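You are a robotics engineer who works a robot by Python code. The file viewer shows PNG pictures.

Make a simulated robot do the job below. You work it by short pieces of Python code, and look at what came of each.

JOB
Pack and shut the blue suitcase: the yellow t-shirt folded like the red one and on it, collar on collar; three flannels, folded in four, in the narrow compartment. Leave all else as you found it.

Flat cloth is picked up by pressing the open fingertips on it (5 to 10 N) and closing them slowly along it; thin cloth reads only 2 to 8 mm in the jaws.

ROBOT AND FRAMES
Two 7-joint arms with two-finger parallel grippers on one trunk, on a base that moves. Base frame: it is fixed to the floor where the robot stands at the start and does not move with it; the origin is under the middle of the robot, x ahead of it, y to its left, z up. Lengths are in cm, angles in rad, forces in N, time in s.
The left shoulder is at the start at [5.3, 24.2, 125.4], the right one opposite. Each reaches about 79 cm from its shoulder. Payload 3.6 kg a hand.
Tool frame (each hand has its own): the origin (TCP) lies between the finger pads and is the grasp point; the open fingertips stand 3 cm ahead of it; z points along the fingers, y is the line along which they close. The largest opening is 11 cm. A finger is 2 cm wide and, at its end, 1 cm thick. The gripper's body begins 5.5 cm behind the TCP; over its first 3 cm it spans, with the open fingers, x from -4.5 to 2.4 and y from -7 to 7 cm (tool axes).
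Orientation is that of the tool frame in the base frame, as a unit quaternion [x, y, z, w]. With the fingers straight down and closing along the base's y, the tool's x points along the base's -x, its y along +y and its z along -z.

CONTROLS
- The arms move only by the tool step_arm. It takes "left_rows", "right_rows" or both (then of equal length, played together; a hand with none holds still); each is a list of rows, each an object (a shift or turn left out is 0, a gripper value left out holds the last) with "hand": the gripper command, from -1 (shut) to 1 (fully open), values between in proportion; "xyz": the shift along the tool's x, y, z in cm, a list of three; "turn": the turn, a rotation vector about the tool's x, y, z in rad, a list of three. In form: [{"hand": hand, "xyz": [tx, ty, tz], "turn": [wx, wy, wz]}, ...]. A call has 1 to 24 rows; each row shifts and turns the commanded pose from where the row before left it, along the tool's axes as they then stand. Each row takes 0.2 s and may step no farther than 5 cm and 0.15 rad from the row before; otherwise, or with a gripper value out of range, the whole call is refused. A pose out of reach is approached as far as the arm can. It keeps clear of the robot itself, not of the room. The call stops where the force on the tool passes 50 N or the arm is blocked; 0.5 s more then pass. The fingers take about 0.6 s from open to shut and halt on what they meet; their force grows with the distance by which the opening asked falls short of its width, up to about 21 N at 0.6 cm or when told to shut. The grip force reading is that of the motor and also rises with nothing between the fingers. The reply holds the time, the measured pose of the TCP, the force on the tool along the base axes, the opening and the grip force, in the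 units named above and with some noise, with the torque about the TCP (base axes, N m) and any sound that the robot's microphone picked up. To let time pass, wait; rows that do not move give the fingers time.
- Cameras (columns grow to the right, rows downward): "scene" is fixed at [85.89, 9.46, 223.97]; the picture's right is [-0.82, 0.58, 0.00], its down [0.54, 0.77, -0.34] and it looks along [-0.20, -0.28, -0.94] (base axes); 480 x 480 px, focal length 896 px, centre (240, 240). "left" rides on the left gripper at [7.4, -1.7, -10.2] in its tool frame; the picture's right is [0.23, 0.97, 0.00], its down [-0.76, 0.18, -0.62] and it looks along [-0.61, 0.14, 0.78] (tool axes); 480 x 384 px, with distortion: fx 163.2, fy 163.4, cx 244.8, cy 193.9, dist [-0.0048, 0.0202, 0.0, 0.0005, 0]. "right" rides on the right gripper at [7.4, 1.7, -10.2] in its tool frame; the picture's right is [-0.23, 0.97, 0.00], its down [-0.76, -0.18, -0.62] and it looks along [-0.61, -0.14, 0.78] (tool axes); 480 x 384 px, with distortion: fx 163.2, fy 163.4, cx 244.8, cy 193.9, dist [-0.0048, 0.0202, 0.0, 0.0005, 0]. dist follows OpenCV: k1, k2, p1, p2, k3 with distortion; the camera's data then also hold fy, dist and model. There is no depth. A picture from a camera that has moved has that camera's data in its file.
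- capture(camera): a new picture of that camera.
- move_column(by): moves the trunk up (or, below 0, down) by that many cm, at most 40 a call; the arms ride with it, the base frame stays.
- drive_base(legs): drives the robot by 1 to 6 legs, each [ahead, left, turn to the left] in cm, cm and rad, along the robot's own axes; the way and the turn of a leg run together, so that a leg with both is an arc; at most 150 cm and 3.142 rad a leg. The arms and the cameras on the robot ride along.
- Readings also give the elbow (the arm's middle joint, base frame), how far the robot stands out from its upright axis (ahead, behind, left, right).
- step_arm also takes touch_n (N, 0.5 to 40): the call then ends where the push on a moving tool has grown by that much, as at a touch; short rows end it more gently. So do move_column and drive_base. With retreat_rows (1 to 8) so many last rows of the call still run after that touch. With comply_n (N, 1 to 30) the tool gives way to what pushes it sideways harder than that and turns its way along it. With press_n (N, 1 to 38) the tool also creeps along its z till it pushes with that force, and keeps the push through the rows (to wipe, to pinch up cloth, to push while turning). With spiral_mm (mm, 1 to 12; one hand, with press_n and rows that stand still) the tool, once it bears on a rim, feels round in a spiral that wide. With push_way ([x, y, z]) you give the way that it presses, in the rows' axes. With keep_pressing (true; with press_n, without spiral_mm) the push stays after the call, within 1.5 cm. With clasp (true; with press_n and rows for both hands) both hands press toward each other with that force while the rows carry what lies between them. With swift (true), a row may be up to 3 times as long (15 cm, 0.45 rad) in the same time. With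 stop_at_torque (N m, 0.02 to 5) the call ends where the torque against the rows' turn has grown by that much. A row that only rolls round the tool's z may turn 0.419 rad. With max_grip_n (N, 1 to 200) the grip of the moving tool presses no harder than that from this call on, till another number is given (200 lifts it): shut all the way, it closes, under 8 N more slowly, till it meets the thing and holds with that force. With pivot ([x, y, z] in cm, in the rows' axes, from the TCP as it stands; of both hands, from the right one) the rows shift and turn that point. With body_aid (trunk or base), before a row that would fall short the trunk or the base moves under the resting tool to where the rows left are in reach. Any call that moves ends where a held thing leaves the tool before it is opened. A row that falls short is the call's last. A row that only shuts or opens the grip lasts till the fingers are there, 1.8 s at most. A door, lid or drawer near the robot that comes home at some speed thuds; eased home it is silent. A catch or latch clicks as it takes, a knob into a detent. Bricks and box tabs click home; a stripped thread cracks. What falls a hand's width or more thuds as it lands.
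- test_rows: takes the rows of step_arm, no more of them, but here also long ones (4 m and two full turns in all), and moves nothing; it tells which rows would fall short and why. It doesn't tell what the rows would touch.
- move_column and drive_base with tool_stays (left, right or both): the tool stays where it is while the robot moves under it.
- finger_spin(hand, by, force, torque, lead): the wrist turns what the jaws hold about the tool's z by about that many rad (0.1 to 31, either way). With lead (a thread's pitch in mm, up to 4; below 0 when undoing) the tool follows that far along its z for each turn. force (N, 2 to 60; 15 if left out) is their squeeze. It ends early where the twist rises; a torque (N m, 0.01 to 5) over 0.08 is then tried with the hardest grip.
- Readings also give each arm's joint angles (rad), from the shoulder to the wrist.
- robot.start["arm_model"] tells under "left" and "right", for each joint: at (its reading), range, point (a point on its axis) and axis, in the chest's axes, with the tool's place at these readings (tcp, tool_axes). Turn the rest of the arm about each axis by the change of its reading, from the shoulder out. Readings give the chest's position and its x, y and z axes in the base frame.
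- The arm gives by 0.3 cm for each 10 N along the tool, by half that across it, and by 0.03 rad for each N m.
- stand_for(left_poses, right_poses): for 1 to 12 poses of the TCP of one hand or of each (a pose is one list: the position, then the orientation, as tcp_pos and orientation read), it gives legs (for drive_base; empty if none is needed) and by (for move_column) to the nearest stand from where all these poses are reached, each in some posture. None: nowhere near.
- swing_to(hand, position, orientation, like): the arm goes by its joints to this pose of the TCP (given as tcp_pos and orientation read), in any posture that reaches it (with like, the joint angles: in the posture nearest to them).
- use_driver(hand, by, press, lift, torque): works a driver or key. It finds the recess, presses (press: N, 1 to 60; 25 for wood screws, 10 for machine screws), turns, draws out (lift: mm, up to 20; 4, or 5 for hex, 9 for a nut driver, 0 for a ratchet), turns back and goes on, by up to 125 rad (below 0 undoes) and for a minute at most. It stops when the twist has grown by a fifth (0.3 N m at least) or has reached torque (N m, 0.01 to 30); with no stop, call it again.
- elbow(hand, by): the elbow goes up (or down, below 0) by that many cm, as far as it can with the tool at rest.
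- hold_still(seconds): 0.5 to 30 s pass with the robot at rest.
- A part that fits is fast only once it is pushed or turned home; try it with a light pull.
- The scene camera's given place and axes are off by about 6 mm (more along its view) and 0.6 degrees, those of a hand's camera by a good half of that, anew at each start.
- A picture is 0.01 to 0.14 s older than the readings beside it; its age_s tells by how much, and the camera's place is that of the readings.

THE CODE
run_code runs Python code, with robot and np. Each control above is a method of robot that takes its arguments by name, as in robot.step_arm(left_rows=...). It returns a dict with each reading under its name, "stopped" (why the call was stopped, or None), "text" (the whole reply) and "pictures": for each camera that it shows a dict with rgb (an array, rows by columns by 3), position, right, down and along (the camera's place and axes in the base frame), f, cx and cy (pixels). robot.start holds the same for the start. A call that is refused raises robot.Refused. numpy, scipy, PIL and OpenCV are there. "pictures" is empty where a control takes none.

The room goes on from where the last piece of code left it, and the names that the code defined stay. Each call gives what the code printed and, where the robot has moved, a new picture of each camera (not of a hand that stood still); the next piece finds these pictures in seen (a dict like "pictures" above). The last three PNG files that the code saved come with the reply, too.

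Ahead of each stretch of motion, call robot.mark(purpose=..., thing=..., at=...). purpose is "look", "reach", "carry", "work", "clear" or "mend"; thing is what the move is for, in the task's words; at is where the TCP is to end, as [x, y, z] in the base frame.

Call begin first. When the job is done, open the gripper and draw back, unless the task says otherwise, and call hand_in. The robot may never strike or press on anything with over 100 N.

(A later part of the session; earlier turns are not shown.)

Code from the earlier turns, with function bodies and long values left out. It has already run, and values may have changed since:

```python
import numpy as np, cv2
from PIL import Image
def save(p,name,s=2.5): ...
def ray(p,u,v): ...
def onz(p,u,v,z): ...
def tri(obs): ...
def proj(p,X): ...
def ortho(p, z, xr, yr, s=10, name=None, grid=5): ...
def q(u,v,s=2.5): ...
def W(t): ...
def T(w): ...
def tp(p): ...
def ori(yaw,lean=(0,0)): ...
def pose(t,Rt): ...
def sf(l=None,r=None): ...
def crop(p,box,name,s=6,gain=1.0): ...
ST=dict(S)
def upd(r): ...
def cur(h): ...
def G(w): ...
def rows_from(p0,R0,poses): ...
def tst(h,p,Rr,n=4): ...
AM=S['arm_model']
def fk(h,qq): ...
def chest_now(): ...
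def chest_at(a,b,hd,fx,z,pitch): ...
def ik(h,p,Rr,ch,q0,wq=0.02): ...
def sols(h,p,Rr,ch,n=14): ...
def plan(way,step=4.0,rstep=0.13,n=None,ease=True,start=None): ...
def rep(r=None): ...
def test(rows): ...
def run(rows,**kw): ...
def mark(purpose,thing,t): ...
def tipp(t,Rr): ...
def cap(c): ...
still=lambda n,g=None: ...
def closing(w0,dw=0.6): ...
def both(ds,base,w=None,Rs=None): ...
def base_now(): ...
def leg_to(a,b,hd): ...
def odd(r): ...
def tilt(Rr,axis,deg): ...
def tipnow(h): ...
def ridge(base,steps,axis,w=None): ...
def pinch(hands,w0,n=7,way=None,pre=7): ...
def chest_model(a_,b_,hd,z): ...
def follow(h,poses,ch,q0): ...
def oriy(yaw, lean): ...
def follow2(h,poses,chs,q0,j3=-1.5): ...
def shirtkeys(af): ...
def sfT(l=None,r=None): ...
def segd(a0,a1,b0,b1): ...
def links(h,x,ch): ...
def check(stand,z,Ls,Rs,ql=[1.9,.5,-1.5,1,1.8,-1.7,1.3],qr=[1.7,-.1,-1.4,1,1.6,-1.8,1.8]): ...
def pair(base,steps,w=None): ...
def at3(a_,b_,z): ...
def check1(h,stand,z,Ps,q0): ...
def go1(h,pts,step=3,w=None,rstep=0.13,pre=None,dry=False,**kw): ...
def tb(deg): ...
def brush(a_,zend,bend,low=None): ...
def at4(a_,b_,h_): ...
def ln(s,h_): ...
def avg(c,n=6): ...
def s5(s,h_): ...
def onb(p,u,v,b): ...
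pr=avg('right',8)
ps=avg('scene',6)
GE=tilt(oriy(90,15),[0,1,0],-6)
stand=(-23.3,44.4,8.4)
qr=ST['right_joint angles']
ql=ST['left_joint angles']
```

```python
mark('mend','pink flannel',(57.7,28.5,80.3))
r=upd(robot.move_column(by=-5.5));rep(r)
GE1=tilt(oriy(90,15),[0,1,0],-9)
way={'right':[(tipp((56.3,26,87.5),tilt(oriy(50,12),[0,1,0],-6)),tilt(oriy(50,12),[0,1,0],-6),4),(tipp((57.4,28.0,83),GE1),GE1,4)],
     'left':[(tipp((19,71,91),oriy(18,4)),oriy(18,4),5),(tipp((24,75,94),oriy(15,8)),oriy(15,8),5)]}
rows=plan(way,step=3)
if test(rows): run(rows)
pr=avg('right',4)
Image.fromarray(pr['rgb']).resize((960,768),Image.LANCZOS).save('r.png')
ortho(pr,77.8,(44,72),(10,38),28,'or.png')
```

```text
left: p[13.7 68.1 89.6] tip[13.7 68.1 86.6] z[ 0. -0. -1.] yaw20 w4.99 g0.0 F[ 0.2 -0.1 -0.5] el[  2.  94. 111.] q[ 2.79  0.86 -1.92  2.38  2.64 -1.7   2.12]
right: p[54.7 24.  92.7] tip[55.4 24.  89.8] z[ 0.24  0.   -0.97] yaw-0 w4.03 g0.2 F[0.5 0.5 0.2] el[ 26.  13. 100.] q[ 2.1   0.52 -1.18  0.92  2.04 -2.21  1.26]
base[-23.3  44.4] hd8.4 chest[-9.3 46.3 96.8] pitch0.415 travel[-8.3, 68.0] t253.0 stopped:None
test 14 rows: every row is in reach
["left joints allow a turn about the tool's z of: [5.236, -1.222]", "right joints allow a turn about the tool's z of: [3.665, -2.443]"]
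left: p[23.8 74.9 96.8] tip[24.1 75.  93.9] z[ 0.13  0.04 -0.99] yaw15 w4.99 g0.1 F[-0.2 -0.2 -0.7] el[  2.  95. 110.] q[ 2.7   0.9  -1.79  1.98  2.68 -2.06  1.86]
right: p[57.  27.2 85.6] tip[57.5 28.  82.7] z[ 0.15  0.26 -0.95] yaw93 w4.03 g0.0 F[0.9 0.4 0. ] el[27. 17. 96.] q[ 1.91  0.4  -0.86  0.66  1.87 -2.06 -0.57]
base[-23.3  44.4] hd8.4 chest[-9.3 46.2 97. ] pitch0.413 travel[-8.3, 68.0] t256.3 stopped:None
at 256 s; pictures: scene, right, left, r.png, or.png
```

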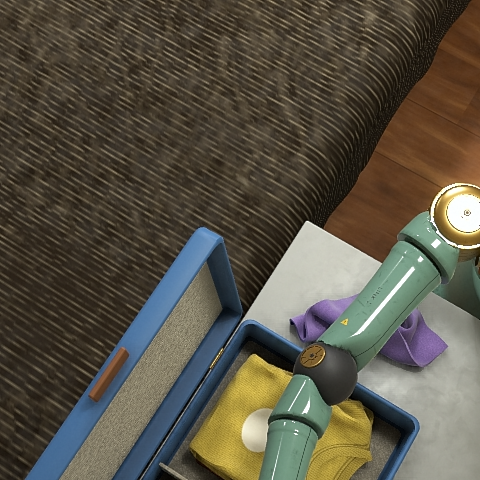

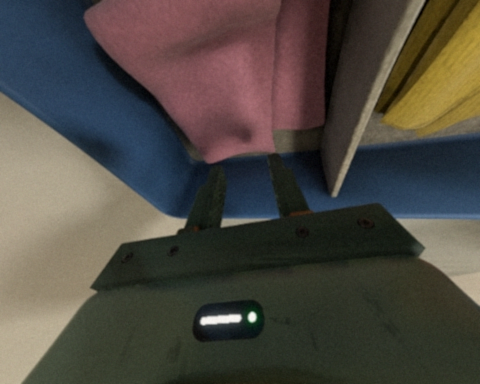

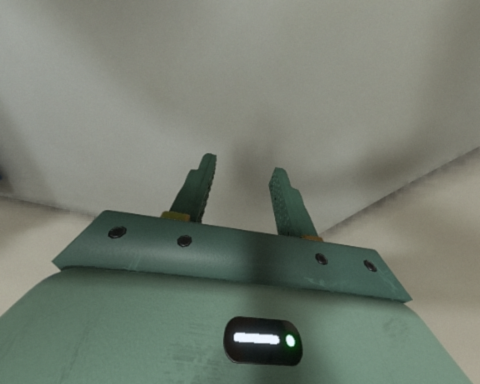

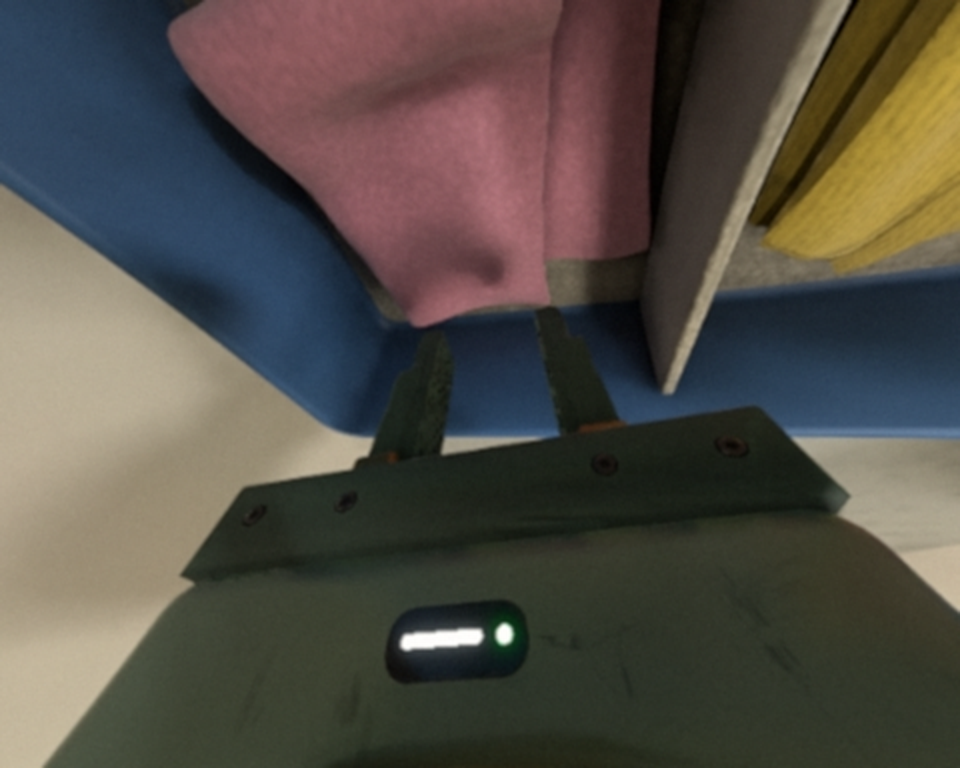

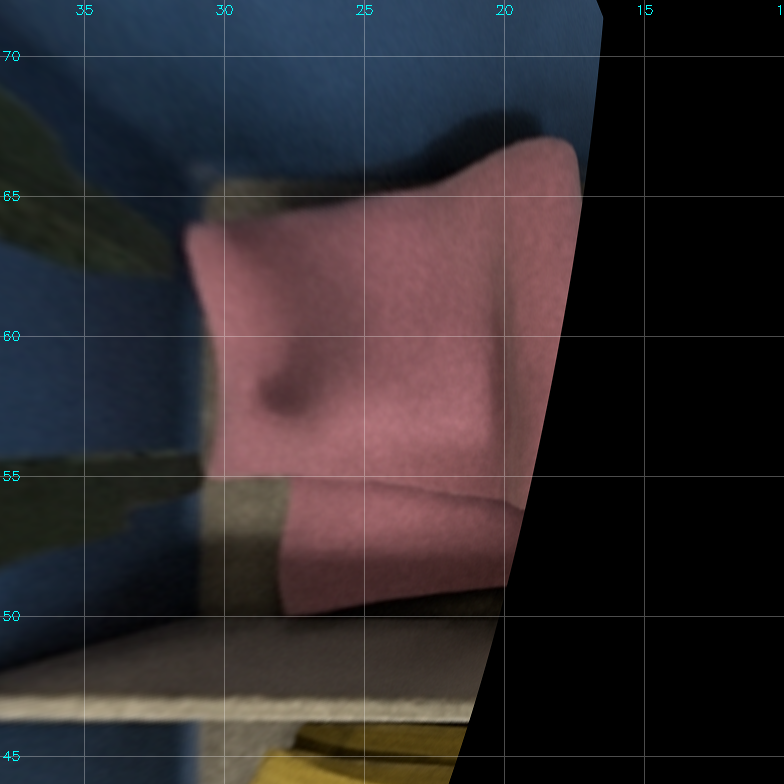

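```python
GE=tilt(oriy(90,15),[0,1,0],-6)
go1('right',[((57.1,29.6,78.6),GE)],step=1.5,w=3.4,touch_n=5)
pw=GE.inv().apply([0,0,-1]).round(3).tolist()
pr=avg('right',3)
Image.fromarray(pr['rgb']).resize((960,768),Image.LANCZOS).save('r.png')
ortho(pr,77.5,(44,72),(10,38),28,'or.png')
```

```text
test 4 rows: every row is in reach
["right joints allow a turn about the tool's z of: [3.665, -2.443]"]
left: p[23.7 74.9 96.8] tip[24.1 75.  93.8] z[ 0.13  0.04 -0.99] yaw15 w4.99 g0.1 F[ 0.2  0.  -0.6] el[  2.  95. 110.] q[ 2.7   0.9  -1.79  1.98  2.68 -2.06  1.87]
right: p[56.8 28.9 81.5] tip[57.1 29.6 78.6] z[ 0.1   0.25 -0.96] yaw91 w3.43 g0.1 F[ 0.4  0.  -0.3] el[27. 18. 94.] q[ 1.86  0.35 -0.87  0.6   1.84 -2.02 -0.59]
base[-23.3  44.4] hd8.4 chest[-9.3 46.3 97. ] pitch0.413 travel[-8.3, 68.0] t258.5 stopped:None
at 259 s; pictures: scene, right, r.png, or.png
```

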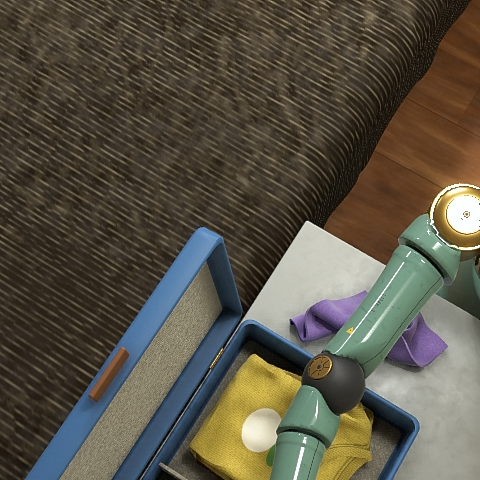

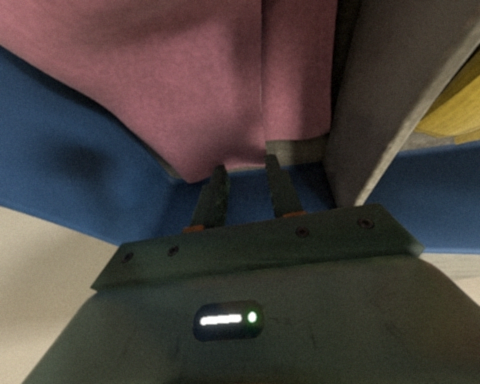

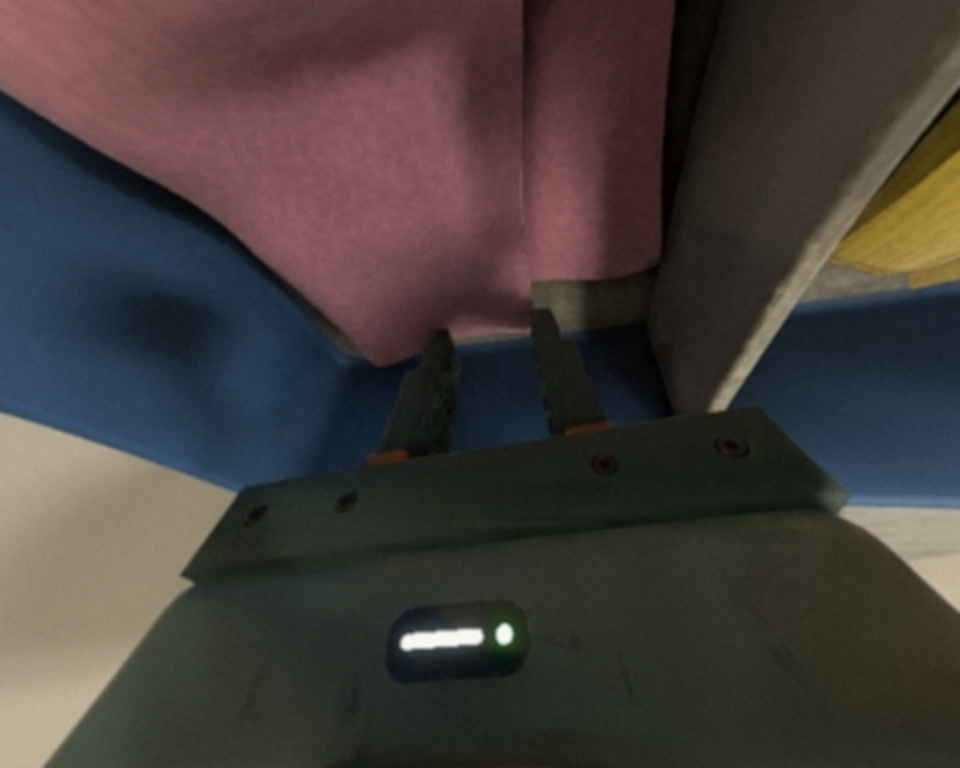

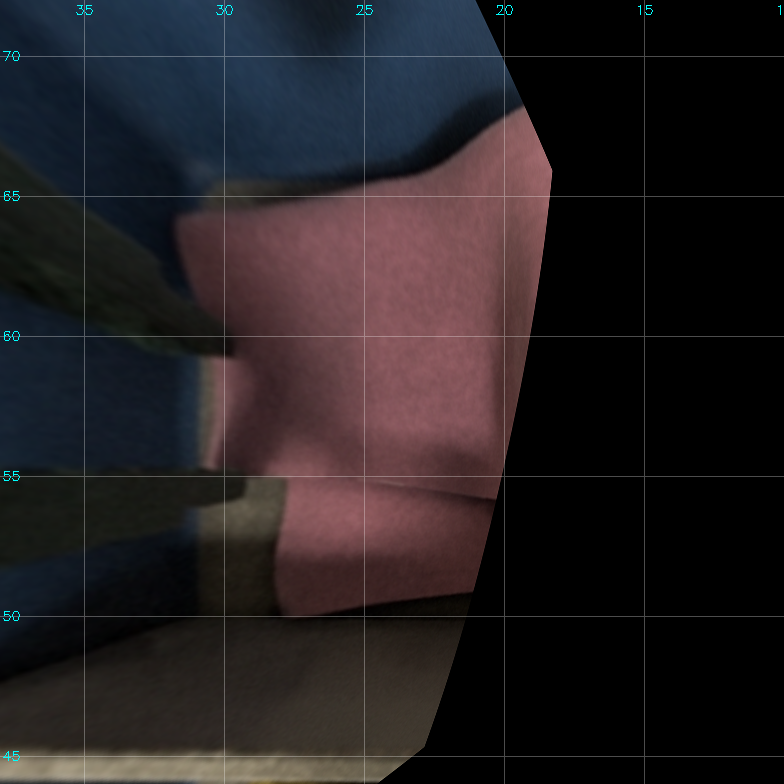

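```python
go1('right',[((57.6,29.4,78.1),GE)],step=1.5,w=3.4)
r=run({'right_rows':still(6)+closing(3.4,0.5)},press_n=6,push_way=pw)
pr=avg('right',3)
Image.fromarray(pr['rgb']).resize((960,768),Image.LANCZOS).save('r.png')
```

```text
test 1 rows: every row is in reach
["right joints allow a turn about the tool's z of: [3.665, -2.269]"]
left: p[23.7 74.9 96.8] tip[24.1 75.  93.8] z[ 0.13  0.04 -0.99] yaw15 w4.99 g0.1 F[ 0.1 -0.3 -0.5] el[  2.  95. 110.] q[ 2.7   0.9  -1.79  1.98  2.68 -2.06  1.87]
right: p[57.3 28.6 81. ] tip[57.6 29.3 78.1] z[ 0.1   0.26 -0.96] yaw92 w3.43 g0.0 F[0.5 0.4 0. ] el[27. 20. 95.] q[ 1.88  0.31 -0.87  0.49  1.81 -1.98 -0.68]
base[-23.3  44.4] hd8.4 chest[-9.3 46.2 97. ] pitch0.413 travel[-8.3, 68.0] t259.3 stopped:None
["right joints allow a turn about the tool's z of: [3.665, -2.269]"]
left: p[23.7 74.9 96.9] tip[24.1 75.  93.9] z[ 0.13  0.04 -0.99] yaw15 w4.99 g0.1 F[ 0.2 -0.3 -0.8] el[  2.  95. 110.] q[ 2.7   0.9  -1.79  1.98  2.68 -2.06  1.87]
right: p[57.3 28.6 80.2] tip[57.6 29.4 77.3] z[ 0.1   0.26 -0.96] yaw92 w0.67 g8.1 F[ 0.9 -0.3  6. ] el[27. 19. 94.] q[ 1.86  0.31 -0.87  0.51  1.8  -1.96 -0.69]
base[-23.3  44.4] hd8.4 chest[-9.4 46.2 97. ] pitch0.413 travel[-8.3, 68.0] t267.5 stopped:None
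at 268 s; pictures: scene, right, r.png
```

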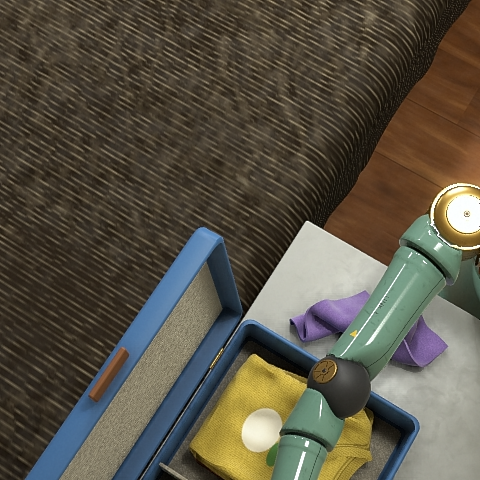

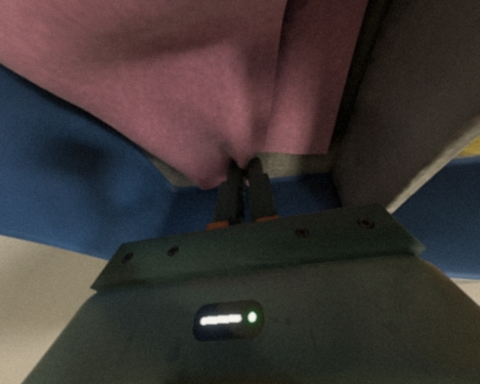

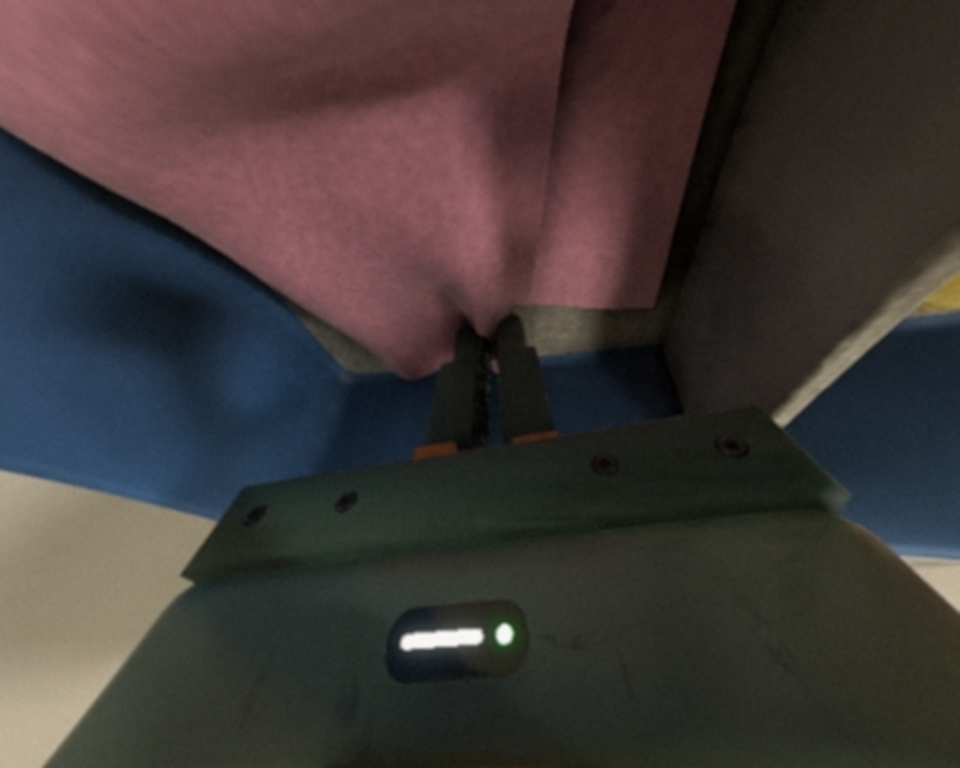

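```python
def tA(R_,deg): return tilt(R_,[0,1,0],-deg)   # fingers toward +a
P=[((57.3,29.4,84),tA(oriy(90,15),9)),((56,29.5,94),tA(oriy(88,15),20)),((54,32,105),tA(oriy(85,15),35)),((52,43,112),tA(oriy(80,20),42)),((50,56,113),tA(oriy(80,28),42))]
check1('right',stand,97,P,ST['right_joint angles'])
go1('right',P,step=3,w=0,dry=True)
```

```text
right (-23.3, 44.4, 8.4) 97
   [57. 29. 84.] [ 2.11  0.44 -1.5   0.64  2.3  -1.82 -0.66] 0.0 [ 26.  17. 100.]
   [56. 30. 94.] [ 2.28  0.59 -1.5   0.99  2.23 -1.76 -0.47] 0.0 [ 24.  12. 104.]
   [ 54  32 105] [ 2.46  0.64 -1.5   1.22  2.1  -1.67 -0.3 ] 0.0 [ 22.  10. 109.]
   [ 52  43 112] [ 2.56  0.45 -1.5   1.2   2.   -1.54 -0.11] 0.0 [ 22.  16. 112.]
   [ 50  56 113] [ 2.56  0.19 -1.5   1.05  1.96 -1.38 -0.08] 0.0 [ 22.  24. 113.]
test 21 rows: every row is in reach
at 268 s; pictures: scene
```

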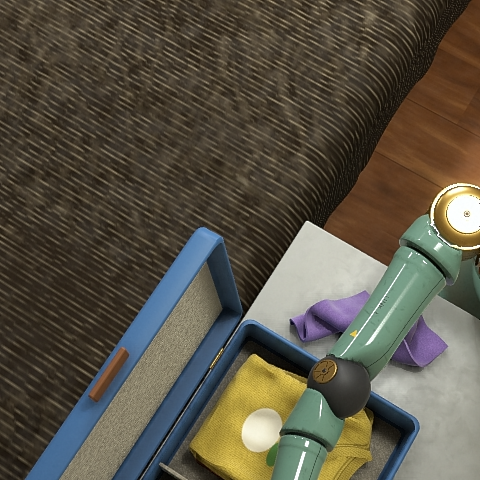

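```python
mark('mend','pink flannel',(48,55,115))
PL=[((24.5,76,94),oriy(8,14)),((25,77.5,94.5),oriy(-3,24)),((26,79,95),oriy(-14,34)),((27,80,95.5),oriy(-25,44)),((28,81,96),oriy(-35,52))]
way={'right':[(tipp(p,R_),R_,0) for p,R_ in P],'left':[(tipp(p,R_),R_,5) for p,R_ in PL]}
rows=plan(way,step=2.7)
if test(rows): run(rows)
pl=avg('left',3);pr=avg('right',3)
Image.fromarray(pl['rgb']).resize((960,768),Image.LANCZOS).save('l.png');Image.fromarray(pr['rgb']).resize((960,768),Image.LANCZOS).save('r.png')
```

```text
test 23 rows: every row is in reach
["left joints allow a turn about the tool's z of: [3.142, -2.793]", "right joints allow a turn about the tool's z of: [2.967, -2.967]"]
left: p[26.1 82.4 97.8] tip[28. 81. 96.] z[ 0.65 -0.45 -0.61] yaw-35 w4.99 g0.0 F[ 0.  -1.5 -2.9] el[-11. 102.  98.] q[ 2.27  1.49 -1.4   2.1   2.26 -1.23  0.24]
right: p[ 48.4  54.7 114.4] tip[ 50.3  56.1 112.6] z[ 0.65  0.46 -0.6 ] yaw103 w0.46 g20.8 F[ 0.3  1.3 -1. ] el[ 25.  28. 106.] q[ 2.25  0.04 -0.84  1.03  1.55 -1.81 -0.01]
base[-23.3  44.4] hd8.4 chest[-9.3 46.2 97. ] pitch0.413 travel[-8.3, 68.0] t272.6 stopped:None
at 274 s; pictures: scene, right, left, l.png, r.png
```

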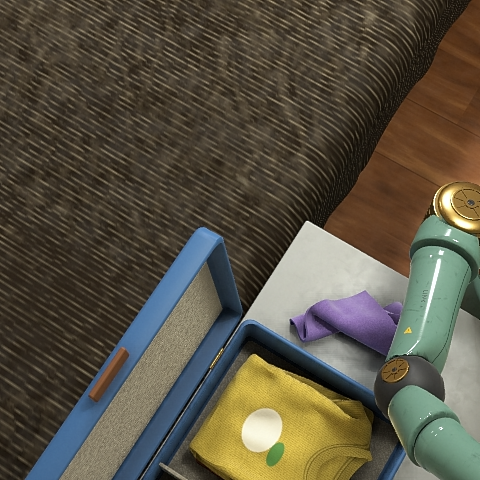

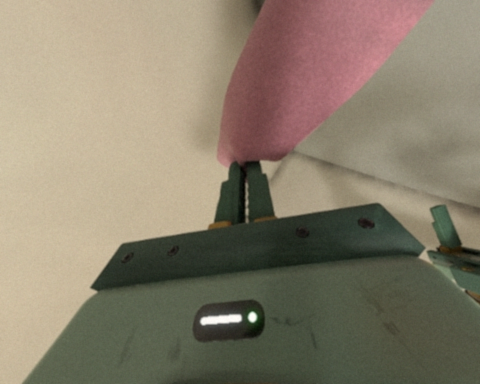

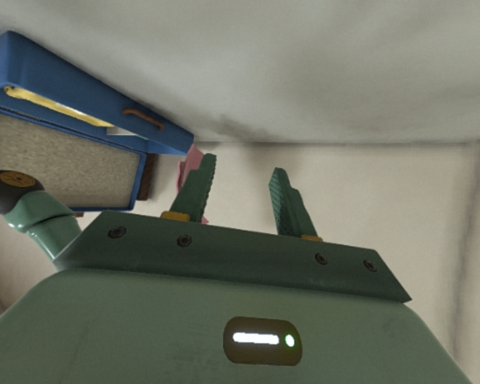

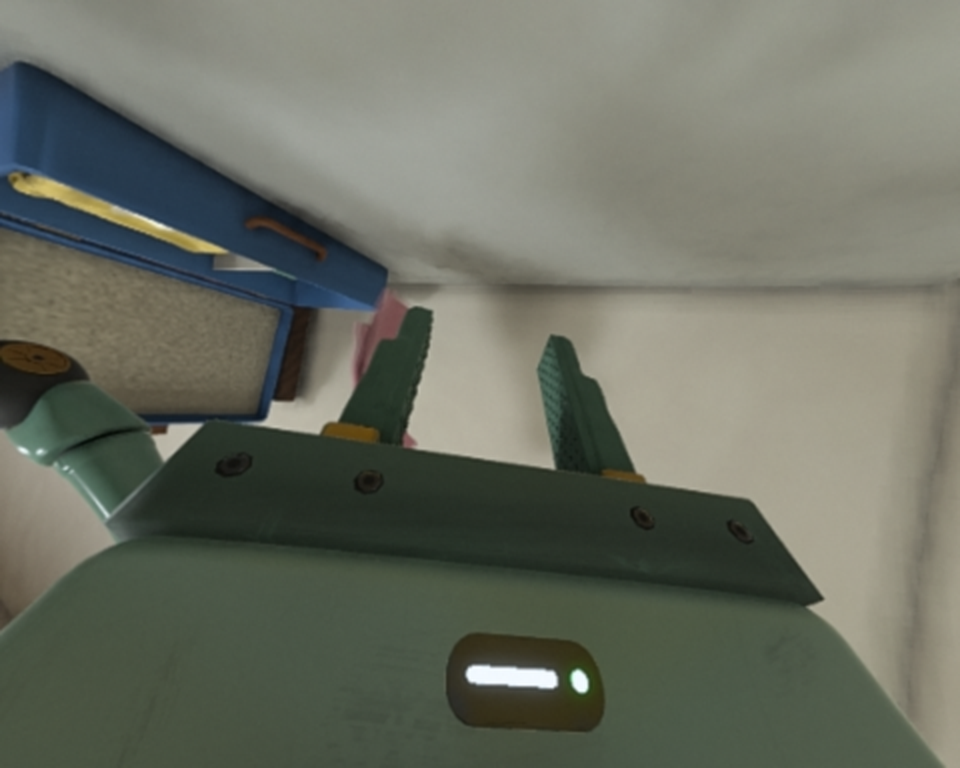

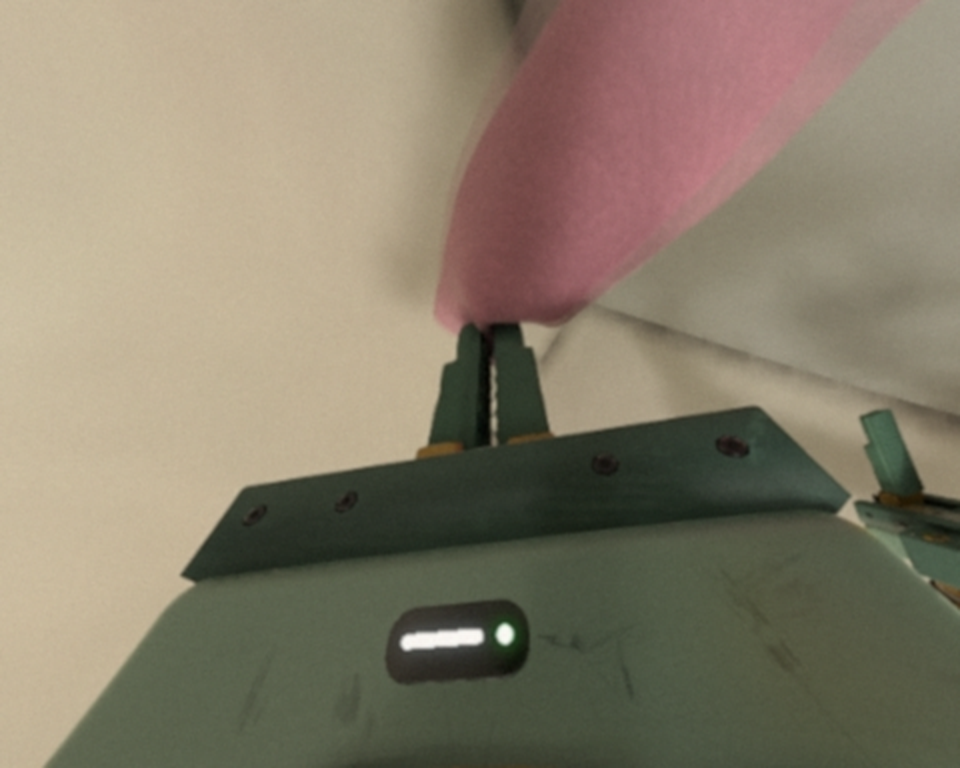

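```python
mark('look','pink flannel',(26.1,82.4,97.8))
run({'left_rows':still(4,1.0)})
pl=avg('left',3);pr=avg('right',3)
Image.fromarray(pl['rgb'][110:250,140:280]).resize((980,980),Image.BICUBIC).save('l.png');Image.fromarray(pr['rgb']).resize((960,768),Image.LANCZOS).save('r.png')
print(pl['position'],pr['position'])
```

```text
["left joints allow a turn about the tool's z of: [3.142, -2.793]"]
left: p[26.1 82.3 97.9] tip[28. 81. 96.] z[ 0.65 -0.45 -0.61] yaw-35 w10.99 g0.0 F[-0.  -1.1 -2.5] el[-11. 102.  98.] q[ 2.27  1.49 -1.4   2.1   2.26 -1.23  0.25]
right: p[ 48.4  54.7 114.4] tip[ 50.3  56.1 112.6] z[ 0.65  0.46 -0.61] yaw102 w0.46 g20.8 F[ 0.2  1.4 -1. ] el[ 25.  28. 106.] q[ 2.25  0.04 -0.84  1.03  1.55 -1.82 -0.  ]
base[-23.3  44.4] hd8.4 chest[-9.3 46.2 97. ] pitch0.413 travel[-8.3, 68.0] t275.6 stopped:None
[14.79628563 88.10007055 98.19      ] [ 41.90856728  44.00845929 116.06      ]
at 277 s; pictures: scene, left, l.png, r.png
```

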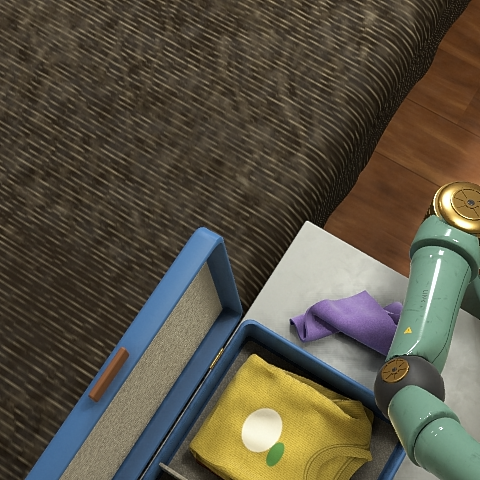

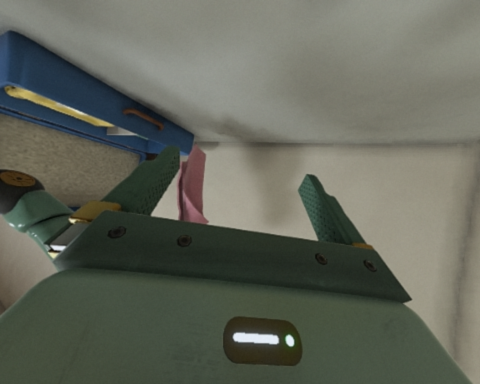

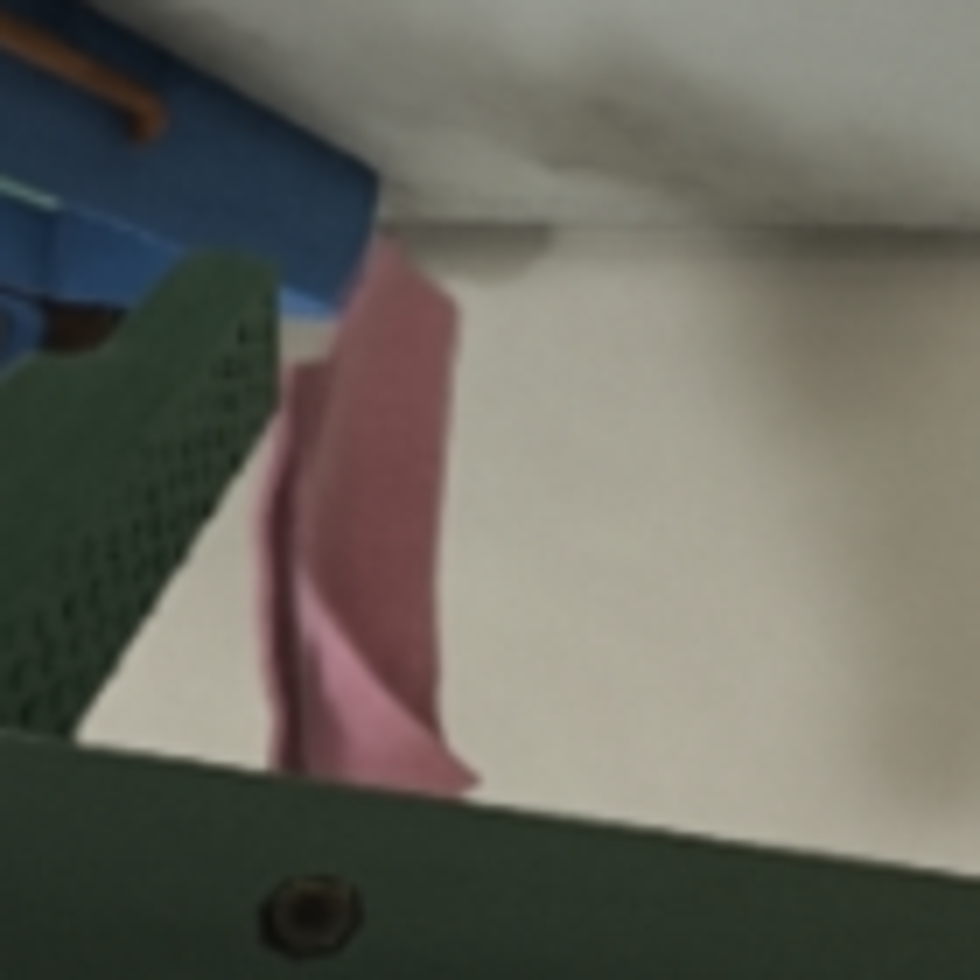

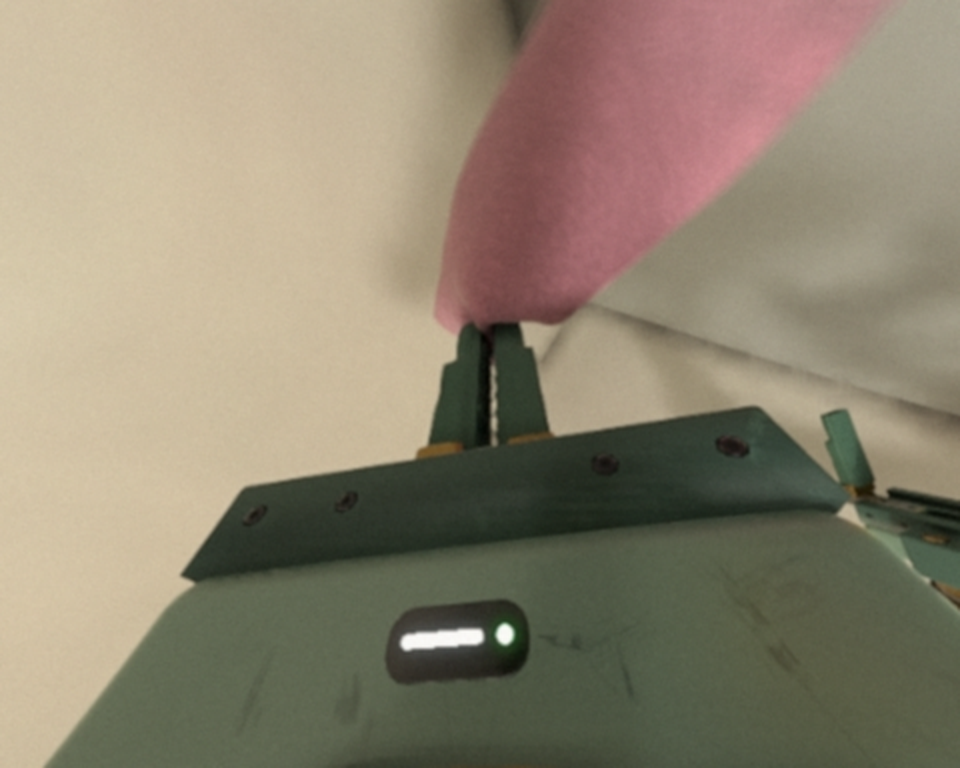

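```python
def onplane(p,u,v,P0,n):
    o,d=ray(p,u,v);n=np.array(n,float);return (o+d*np.dot(np.array(P0)-o,n)/np.dot(d,n)).round(1)
n=[35,-32,0]
for uv in [(385,238),(458,308),(292,366),(300,570),(482,782),(252,530),(272,770),(440,735)]:
    print(uv,onplane(pl,140+uv[0]/7,110+uv[1]/7,(50,56,100),n))
pl=avg('left',8)
im=pl['rgb'][130:235,160:230].astype(float);im=np.clip((im-30)*1.5,0,255).astype(np.uint8)
Image.fromarray(im).resize((700,1050),Image.BICUBIC).save('l.png')
```

```text
(385, 238) [47.7 53.5 87. ]
(458, 308) [49.9 55.9 89. ]
(292, 366) [46.  51.7 92.7]
(300, 570) [ 47.1  52.9 100.4]
(482, 782) [ 52.8  59.1 107.8]
(252, 530) [45.8 51.4 99.2]
(272, 770) [ 47.4  53.1 108.4]
(440, 735) [ 51.5  57.6 106.1]
at 281 s; pictures: l.png
```

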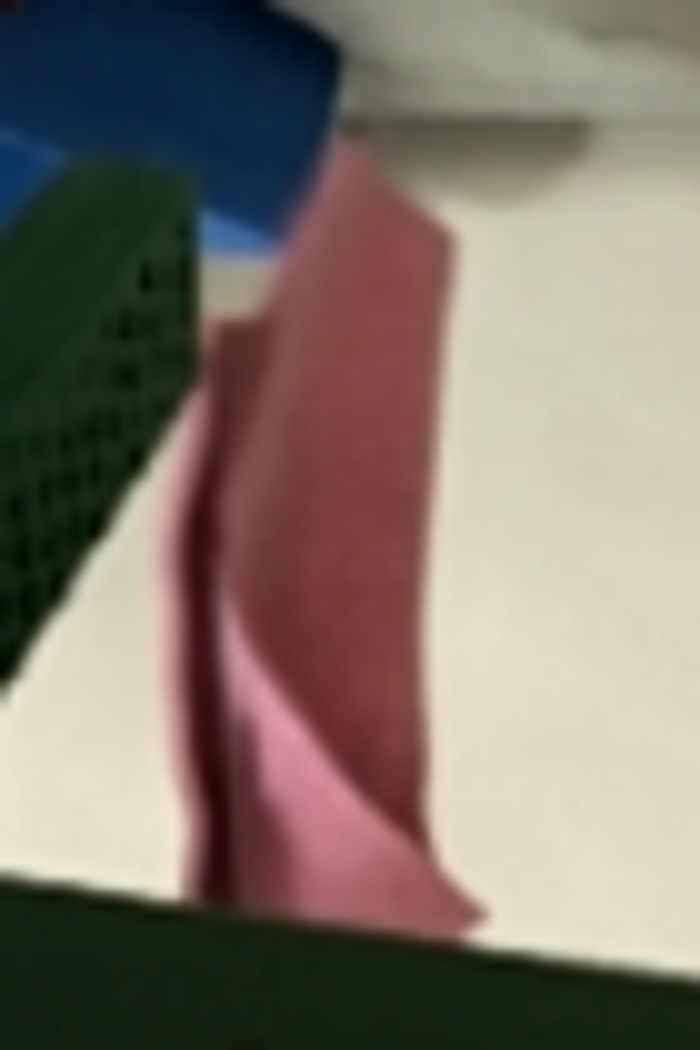

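```python
def Og(yaw,da,db): return ori(yaw,(da,db))
P=[((47,58,108),Og(125,36,24)),((44,59,104),Og(160,30,20)),((40,52,92),Og(180,22,12)),((35,43,82),Og(180,14,4)),((33,40,78.5),Og(180,10,0))]
check1('right',stand,97,P,ST['right_joint angles'])
go1('right',P,step=3,w=0,dry=True)
print(cur('right')[1].apply([0,0,1]),(cur('right')[1].inv()*Og(100,42,30)).as_rotvec())
```

```text
right (-23.3, 44.4, 8.4) 97
   [ 47  58 108] [ 2.53  0.12 -1.5   1.07  2.04 -1.55 -0.55] 0.0 [ 22.  26. 113.]
   [ 44  59 104] [ 2.5   0.09 -1.5   1.13  2.11 -1.65 -1.05] 0.0 [ 23.  27. 112.]
   [40 52 92] [ 2.31  0.33 -1.5   1.58  2.09 -1.78 -1.16] 0.0 [ 25.  20. 106.]
   [35 43 82] [ 2.12  0.56 -1.5   1.92  2.11 -1.92 -1.01] 0.0 [ 25.  13. 100.]
   [33. 40. 78.] [ 2.03  0.61 -1.5   1.99  2.14 -2.01 -0.96] 0.0 [25. 11. 98.]
test 24 rows: every row is in reach
[ 0.65232964  0.45561839 -0.60570449] [-0.02092205  0.00240769 -0.15996826]
at 282 s; pictures: scene
```

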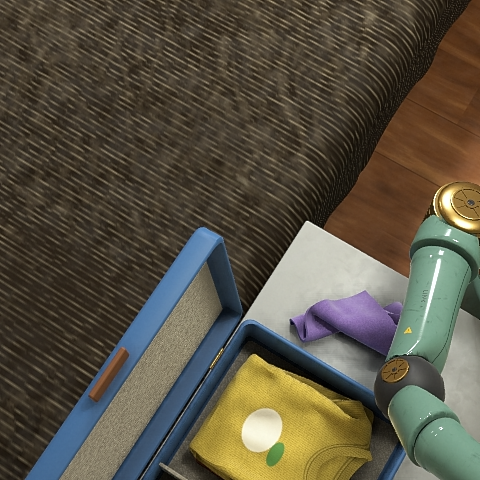

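```python
mark('mend','pink flannel',(43,66,107))
go1('right',[((47,62,108),Og(130,36,26)),((45,67,104),Og(170,30,24))],step=2,w=0,rstep=0.1)
robot.hold_still(seconds=1.0)
pl=avg('left',2);pr=avg('right',2)
Image.fromarray(pl['rgb']).resize((960,768),Image.LANCZOS).save('l.png');Image.fromarray(pr['rgb']).resize((960,768),Image.LANCZOS).save('r.png')
```

```text
test 17 rows: every row is in reach
["right joints allow a turn about the tool's z of: [4.189, -1.571]"]
left: p[26.1 82.3 97.9] tip[28. 81. 96.] z[ 0.65 -0.45 -0.61] yaw-35 w10.99 g0.1 F[ 0.2 -1.2 -2.8] el[-11. 102.  98.] q[ 2.27  1.49 -1.4   2.1   2.26 -1.23  0.25]
right: p[ 43.5  65.9 106.4] tip[ 45.  67. 104.] z[ 0.49  0.39 -0.78] yaw163 w0.41 g21.1 F[ 0.4  0.9 -0.8] el[ 22.  37. 106.] q[ 2.26 -0.28 -0.9   0.72  1.6  -1.87 -1.3 ]
base[-23.3  44.4] hd8.4 chest[-9.3 46.3 97. ] pitch0.413 travel[-8.3, 68.0] t285.9 stopped:None
at 288 s; pictures: scene, right, l.png, r.png
```

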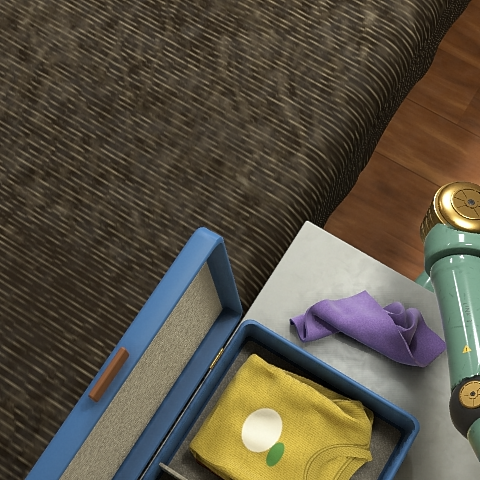

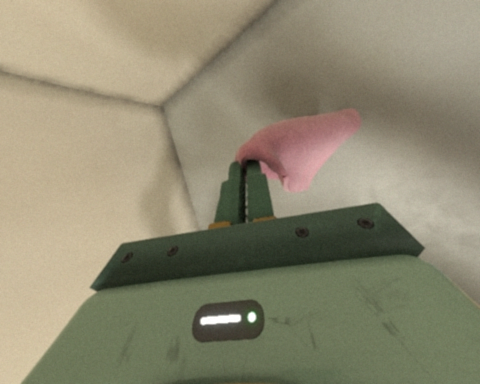

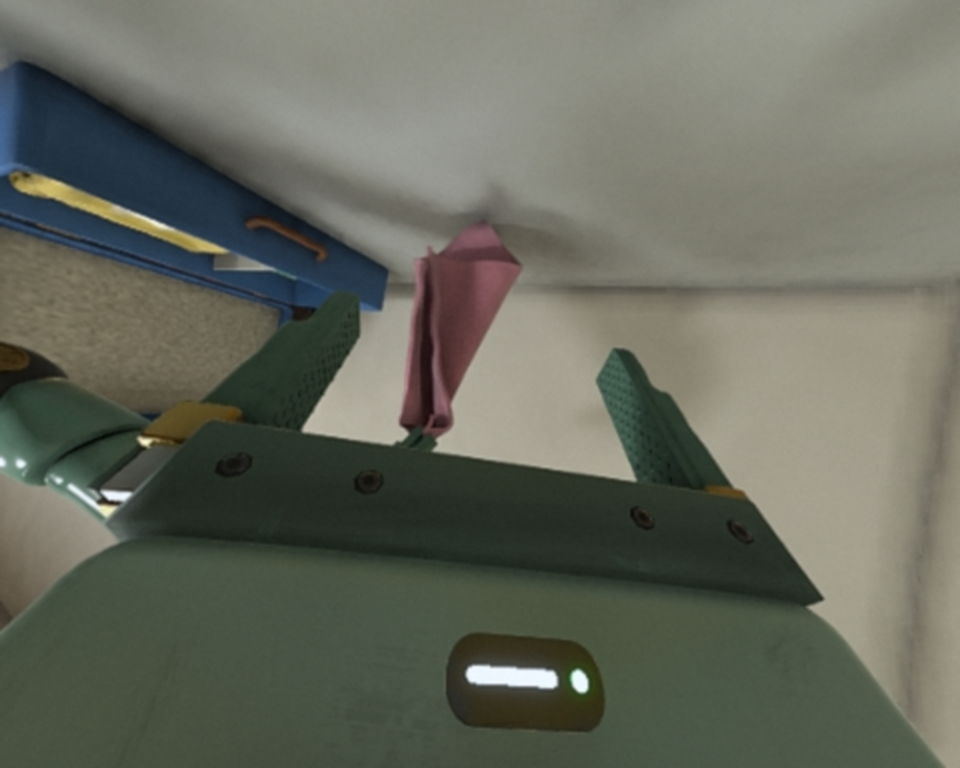

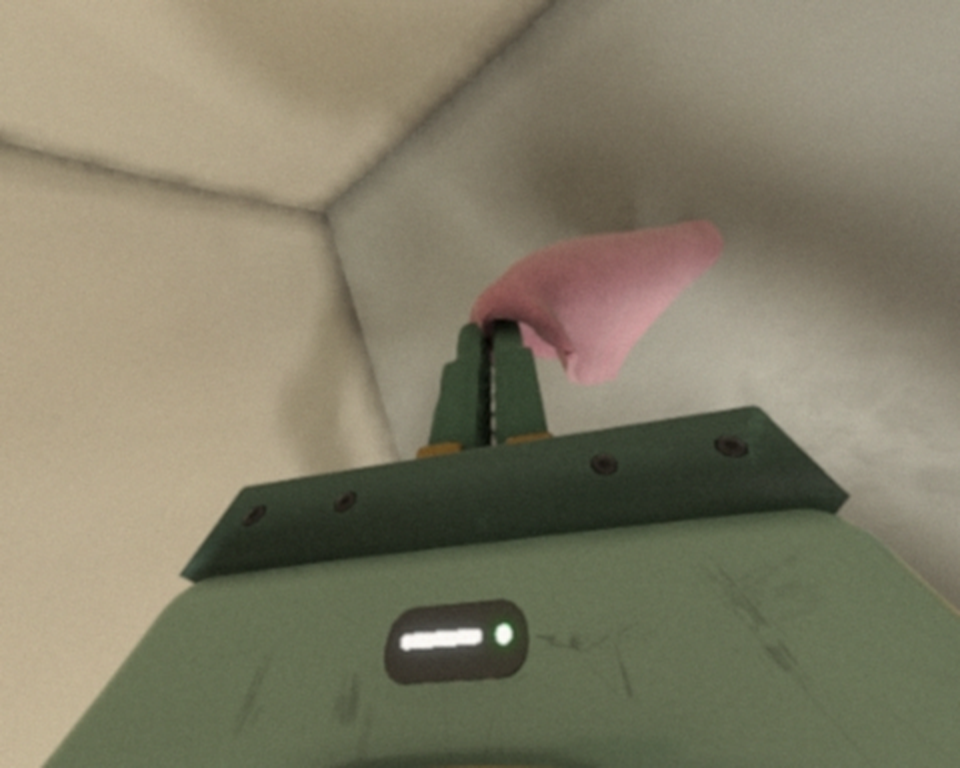

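```python
pl=avg('left',10);pr=avg('right',6)
im=pl['rgb'][100:235,185:275].astype(float);im=np.clip((im-30)*1.5,0,255).astype(np.uint8)
Image.fromarray(im).resize((720,1080),Image.BICUBIC).save('l.png')
Image.fromarray(pr['rgb'][95:215,220:380]).resize((960,720),Image.BICUBIC).save('r.png')
n=[30,-21,0]
for uv in [(487,224),(522,266),(430,246),(416,260),(402,422),(450,425),(435,255)]:
    print(uv,onplane(pl,uv[0]/2,uv[1]/2,(45,67,100),n))
print(pr['position'])
for uv in [(715,235),(590,380),(540,355)]:
    print(uv,[onz(pr,uv[0]/2,uv[1]/2,z).round(1) for z in (80,85,92,100)])
```

```text
(487, 224) [45.9 68.3 80. ]
(522, 266) [48.7 72.2 83.7]
(430, 246) [42.6 63.6 83.9]
(416, 260) [41.9 62.6 85.8]
(402, 422) [ 42.9  64.  103.5]
(450, 425) [ 45.9  68.3 103. ]
(435, 255) [43.  64.2 84.7]
[ 44.94338982  58.50514346 116.5       ]
(715, 235) [array([48.7, 58.1, 80. ]), array([48.2, 58.2, 85. ]), array([47.5, 58.3, 92. ]), array([ 46.6,  58.3, 100. ])]
(590, 380) [array([37.6, 71.3, 80. ]), array([38.6, 69.6, 85. ]), array([40. , 67.1, 92. ]), array([ 41.6,  64.3, 100. ])]
(540, 355) [array([41.5, 76.8, 80. ]), array([42. , 74.3, 85. ]), array([42.6, 70.8, 92. ]), array([ 43.4,  66.8, 100. ])]
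at 290 s; pictures: l.png, r.png
```

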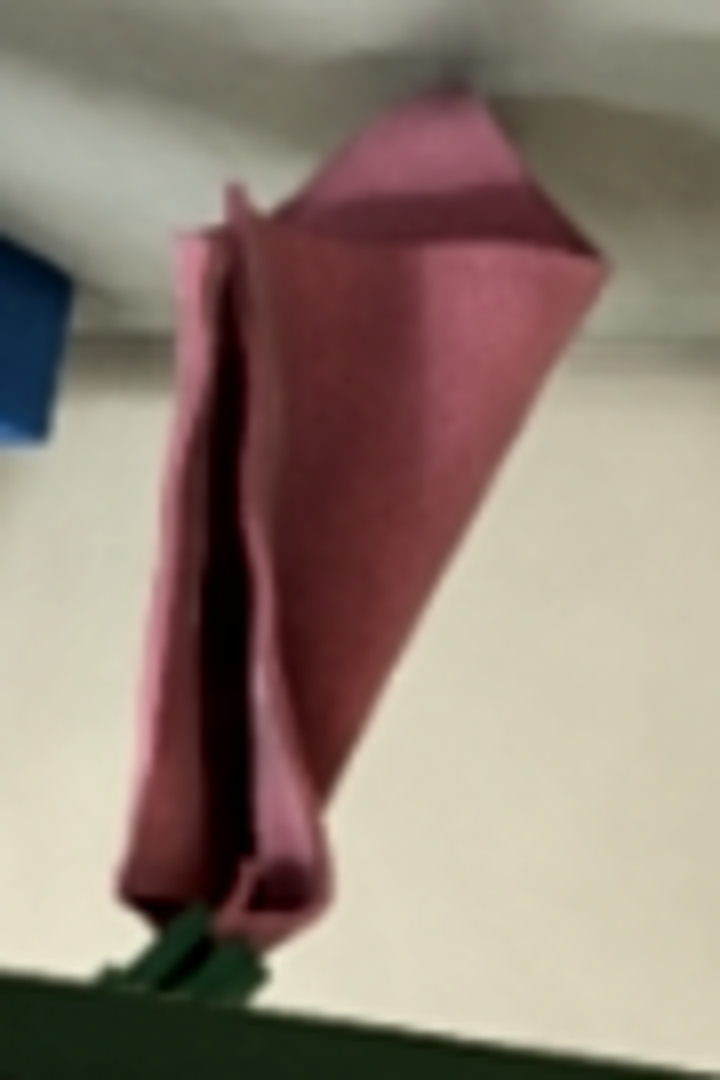

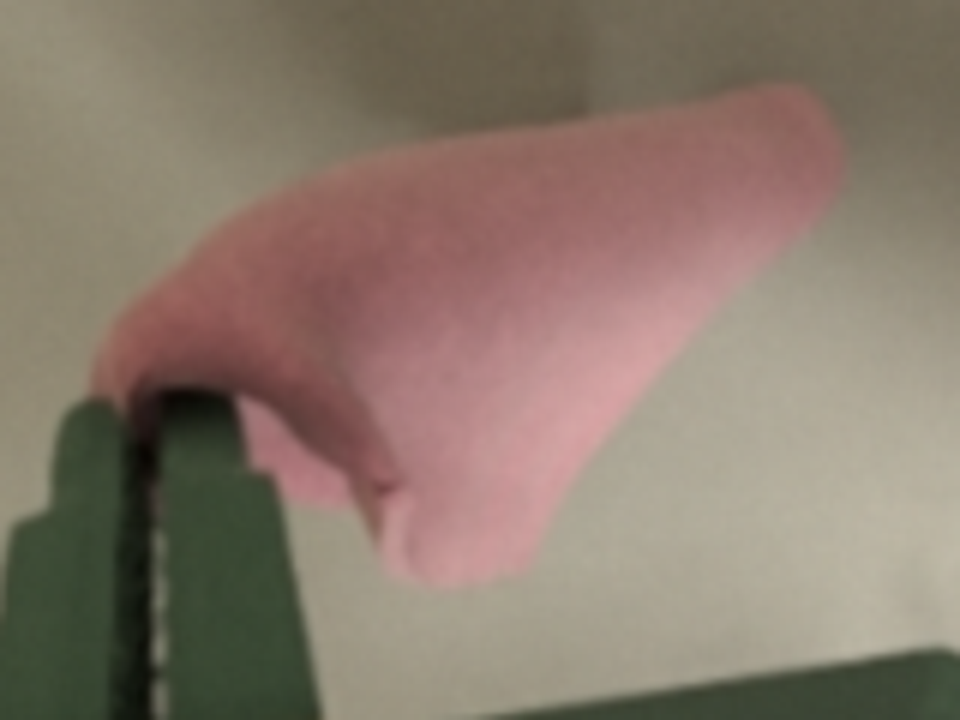

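```python
P=[((42.5,63,101),Og(174,28,22)),((39,57,93.5),Og(180,22,15)),((34.5,49,84),Og(180,15,7)),((31,43,79),Og(180,10,0))]
PL=[((27.5,80,95.5),oriy(-30,46)),((27,78,95),oriy(-22,38)),((26.5,75,94),oriy(-12,28)),((26,72,92),oriy(-5,20))]
mark('mend','pink flannel',(30.5,43,82))
way={'right':[(tipp(p,R_),R_,0) for p,R_ in P],'left':[(tipp(p,R_),R_,7) for p,R_ in PL]}
rows=plan(way,step=2.2)
if test(rows): run(rows)
pl=avg('left',3);pr=avg('right',3)
ortho(pl,76.9,(15,65),(30,85),16,'ol.png');ortho(pr,76.9,(15,65),(30,85),16,'or.png')
```

```text
test 19 rows: every row is in reach
["left joints allow a turn about the tool's z of: [5.236, -1.571]", "right joints allow a turn about the tool's z of: [4.712, -2.618]"]
left: p[25.  72.2 94.8] tip[26.  72.1 92. ] z[ 0.35 -0.03 -0.94] yaw-5 w7.01 g0.0 F[-0.2 -0.5 -1.2] el[  3.  97. 107.] q[ 2.53  0.96 -1.61  2.15  2.36 -1.87  1.57]
right: p[30.5 42.9 81.9] tip[31.  42.9 79. ] z[ 0.17  0.   -0.99] yaw180 w0.38 g20.8 F[0.5 1.  0.2] el[26. 15. 94.] q[ 1.91  0.49 -1.33  2.    2.22 -2.25 -0.73]
base[-23.3  44.4] hd8.4 chest[-9.3 46.2 96.8] pitch0.415 travel[-8.3, 68.0] t293.9 stopped:None
at 295 s; pictures: scene, right, left, ol.png, or.png
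```

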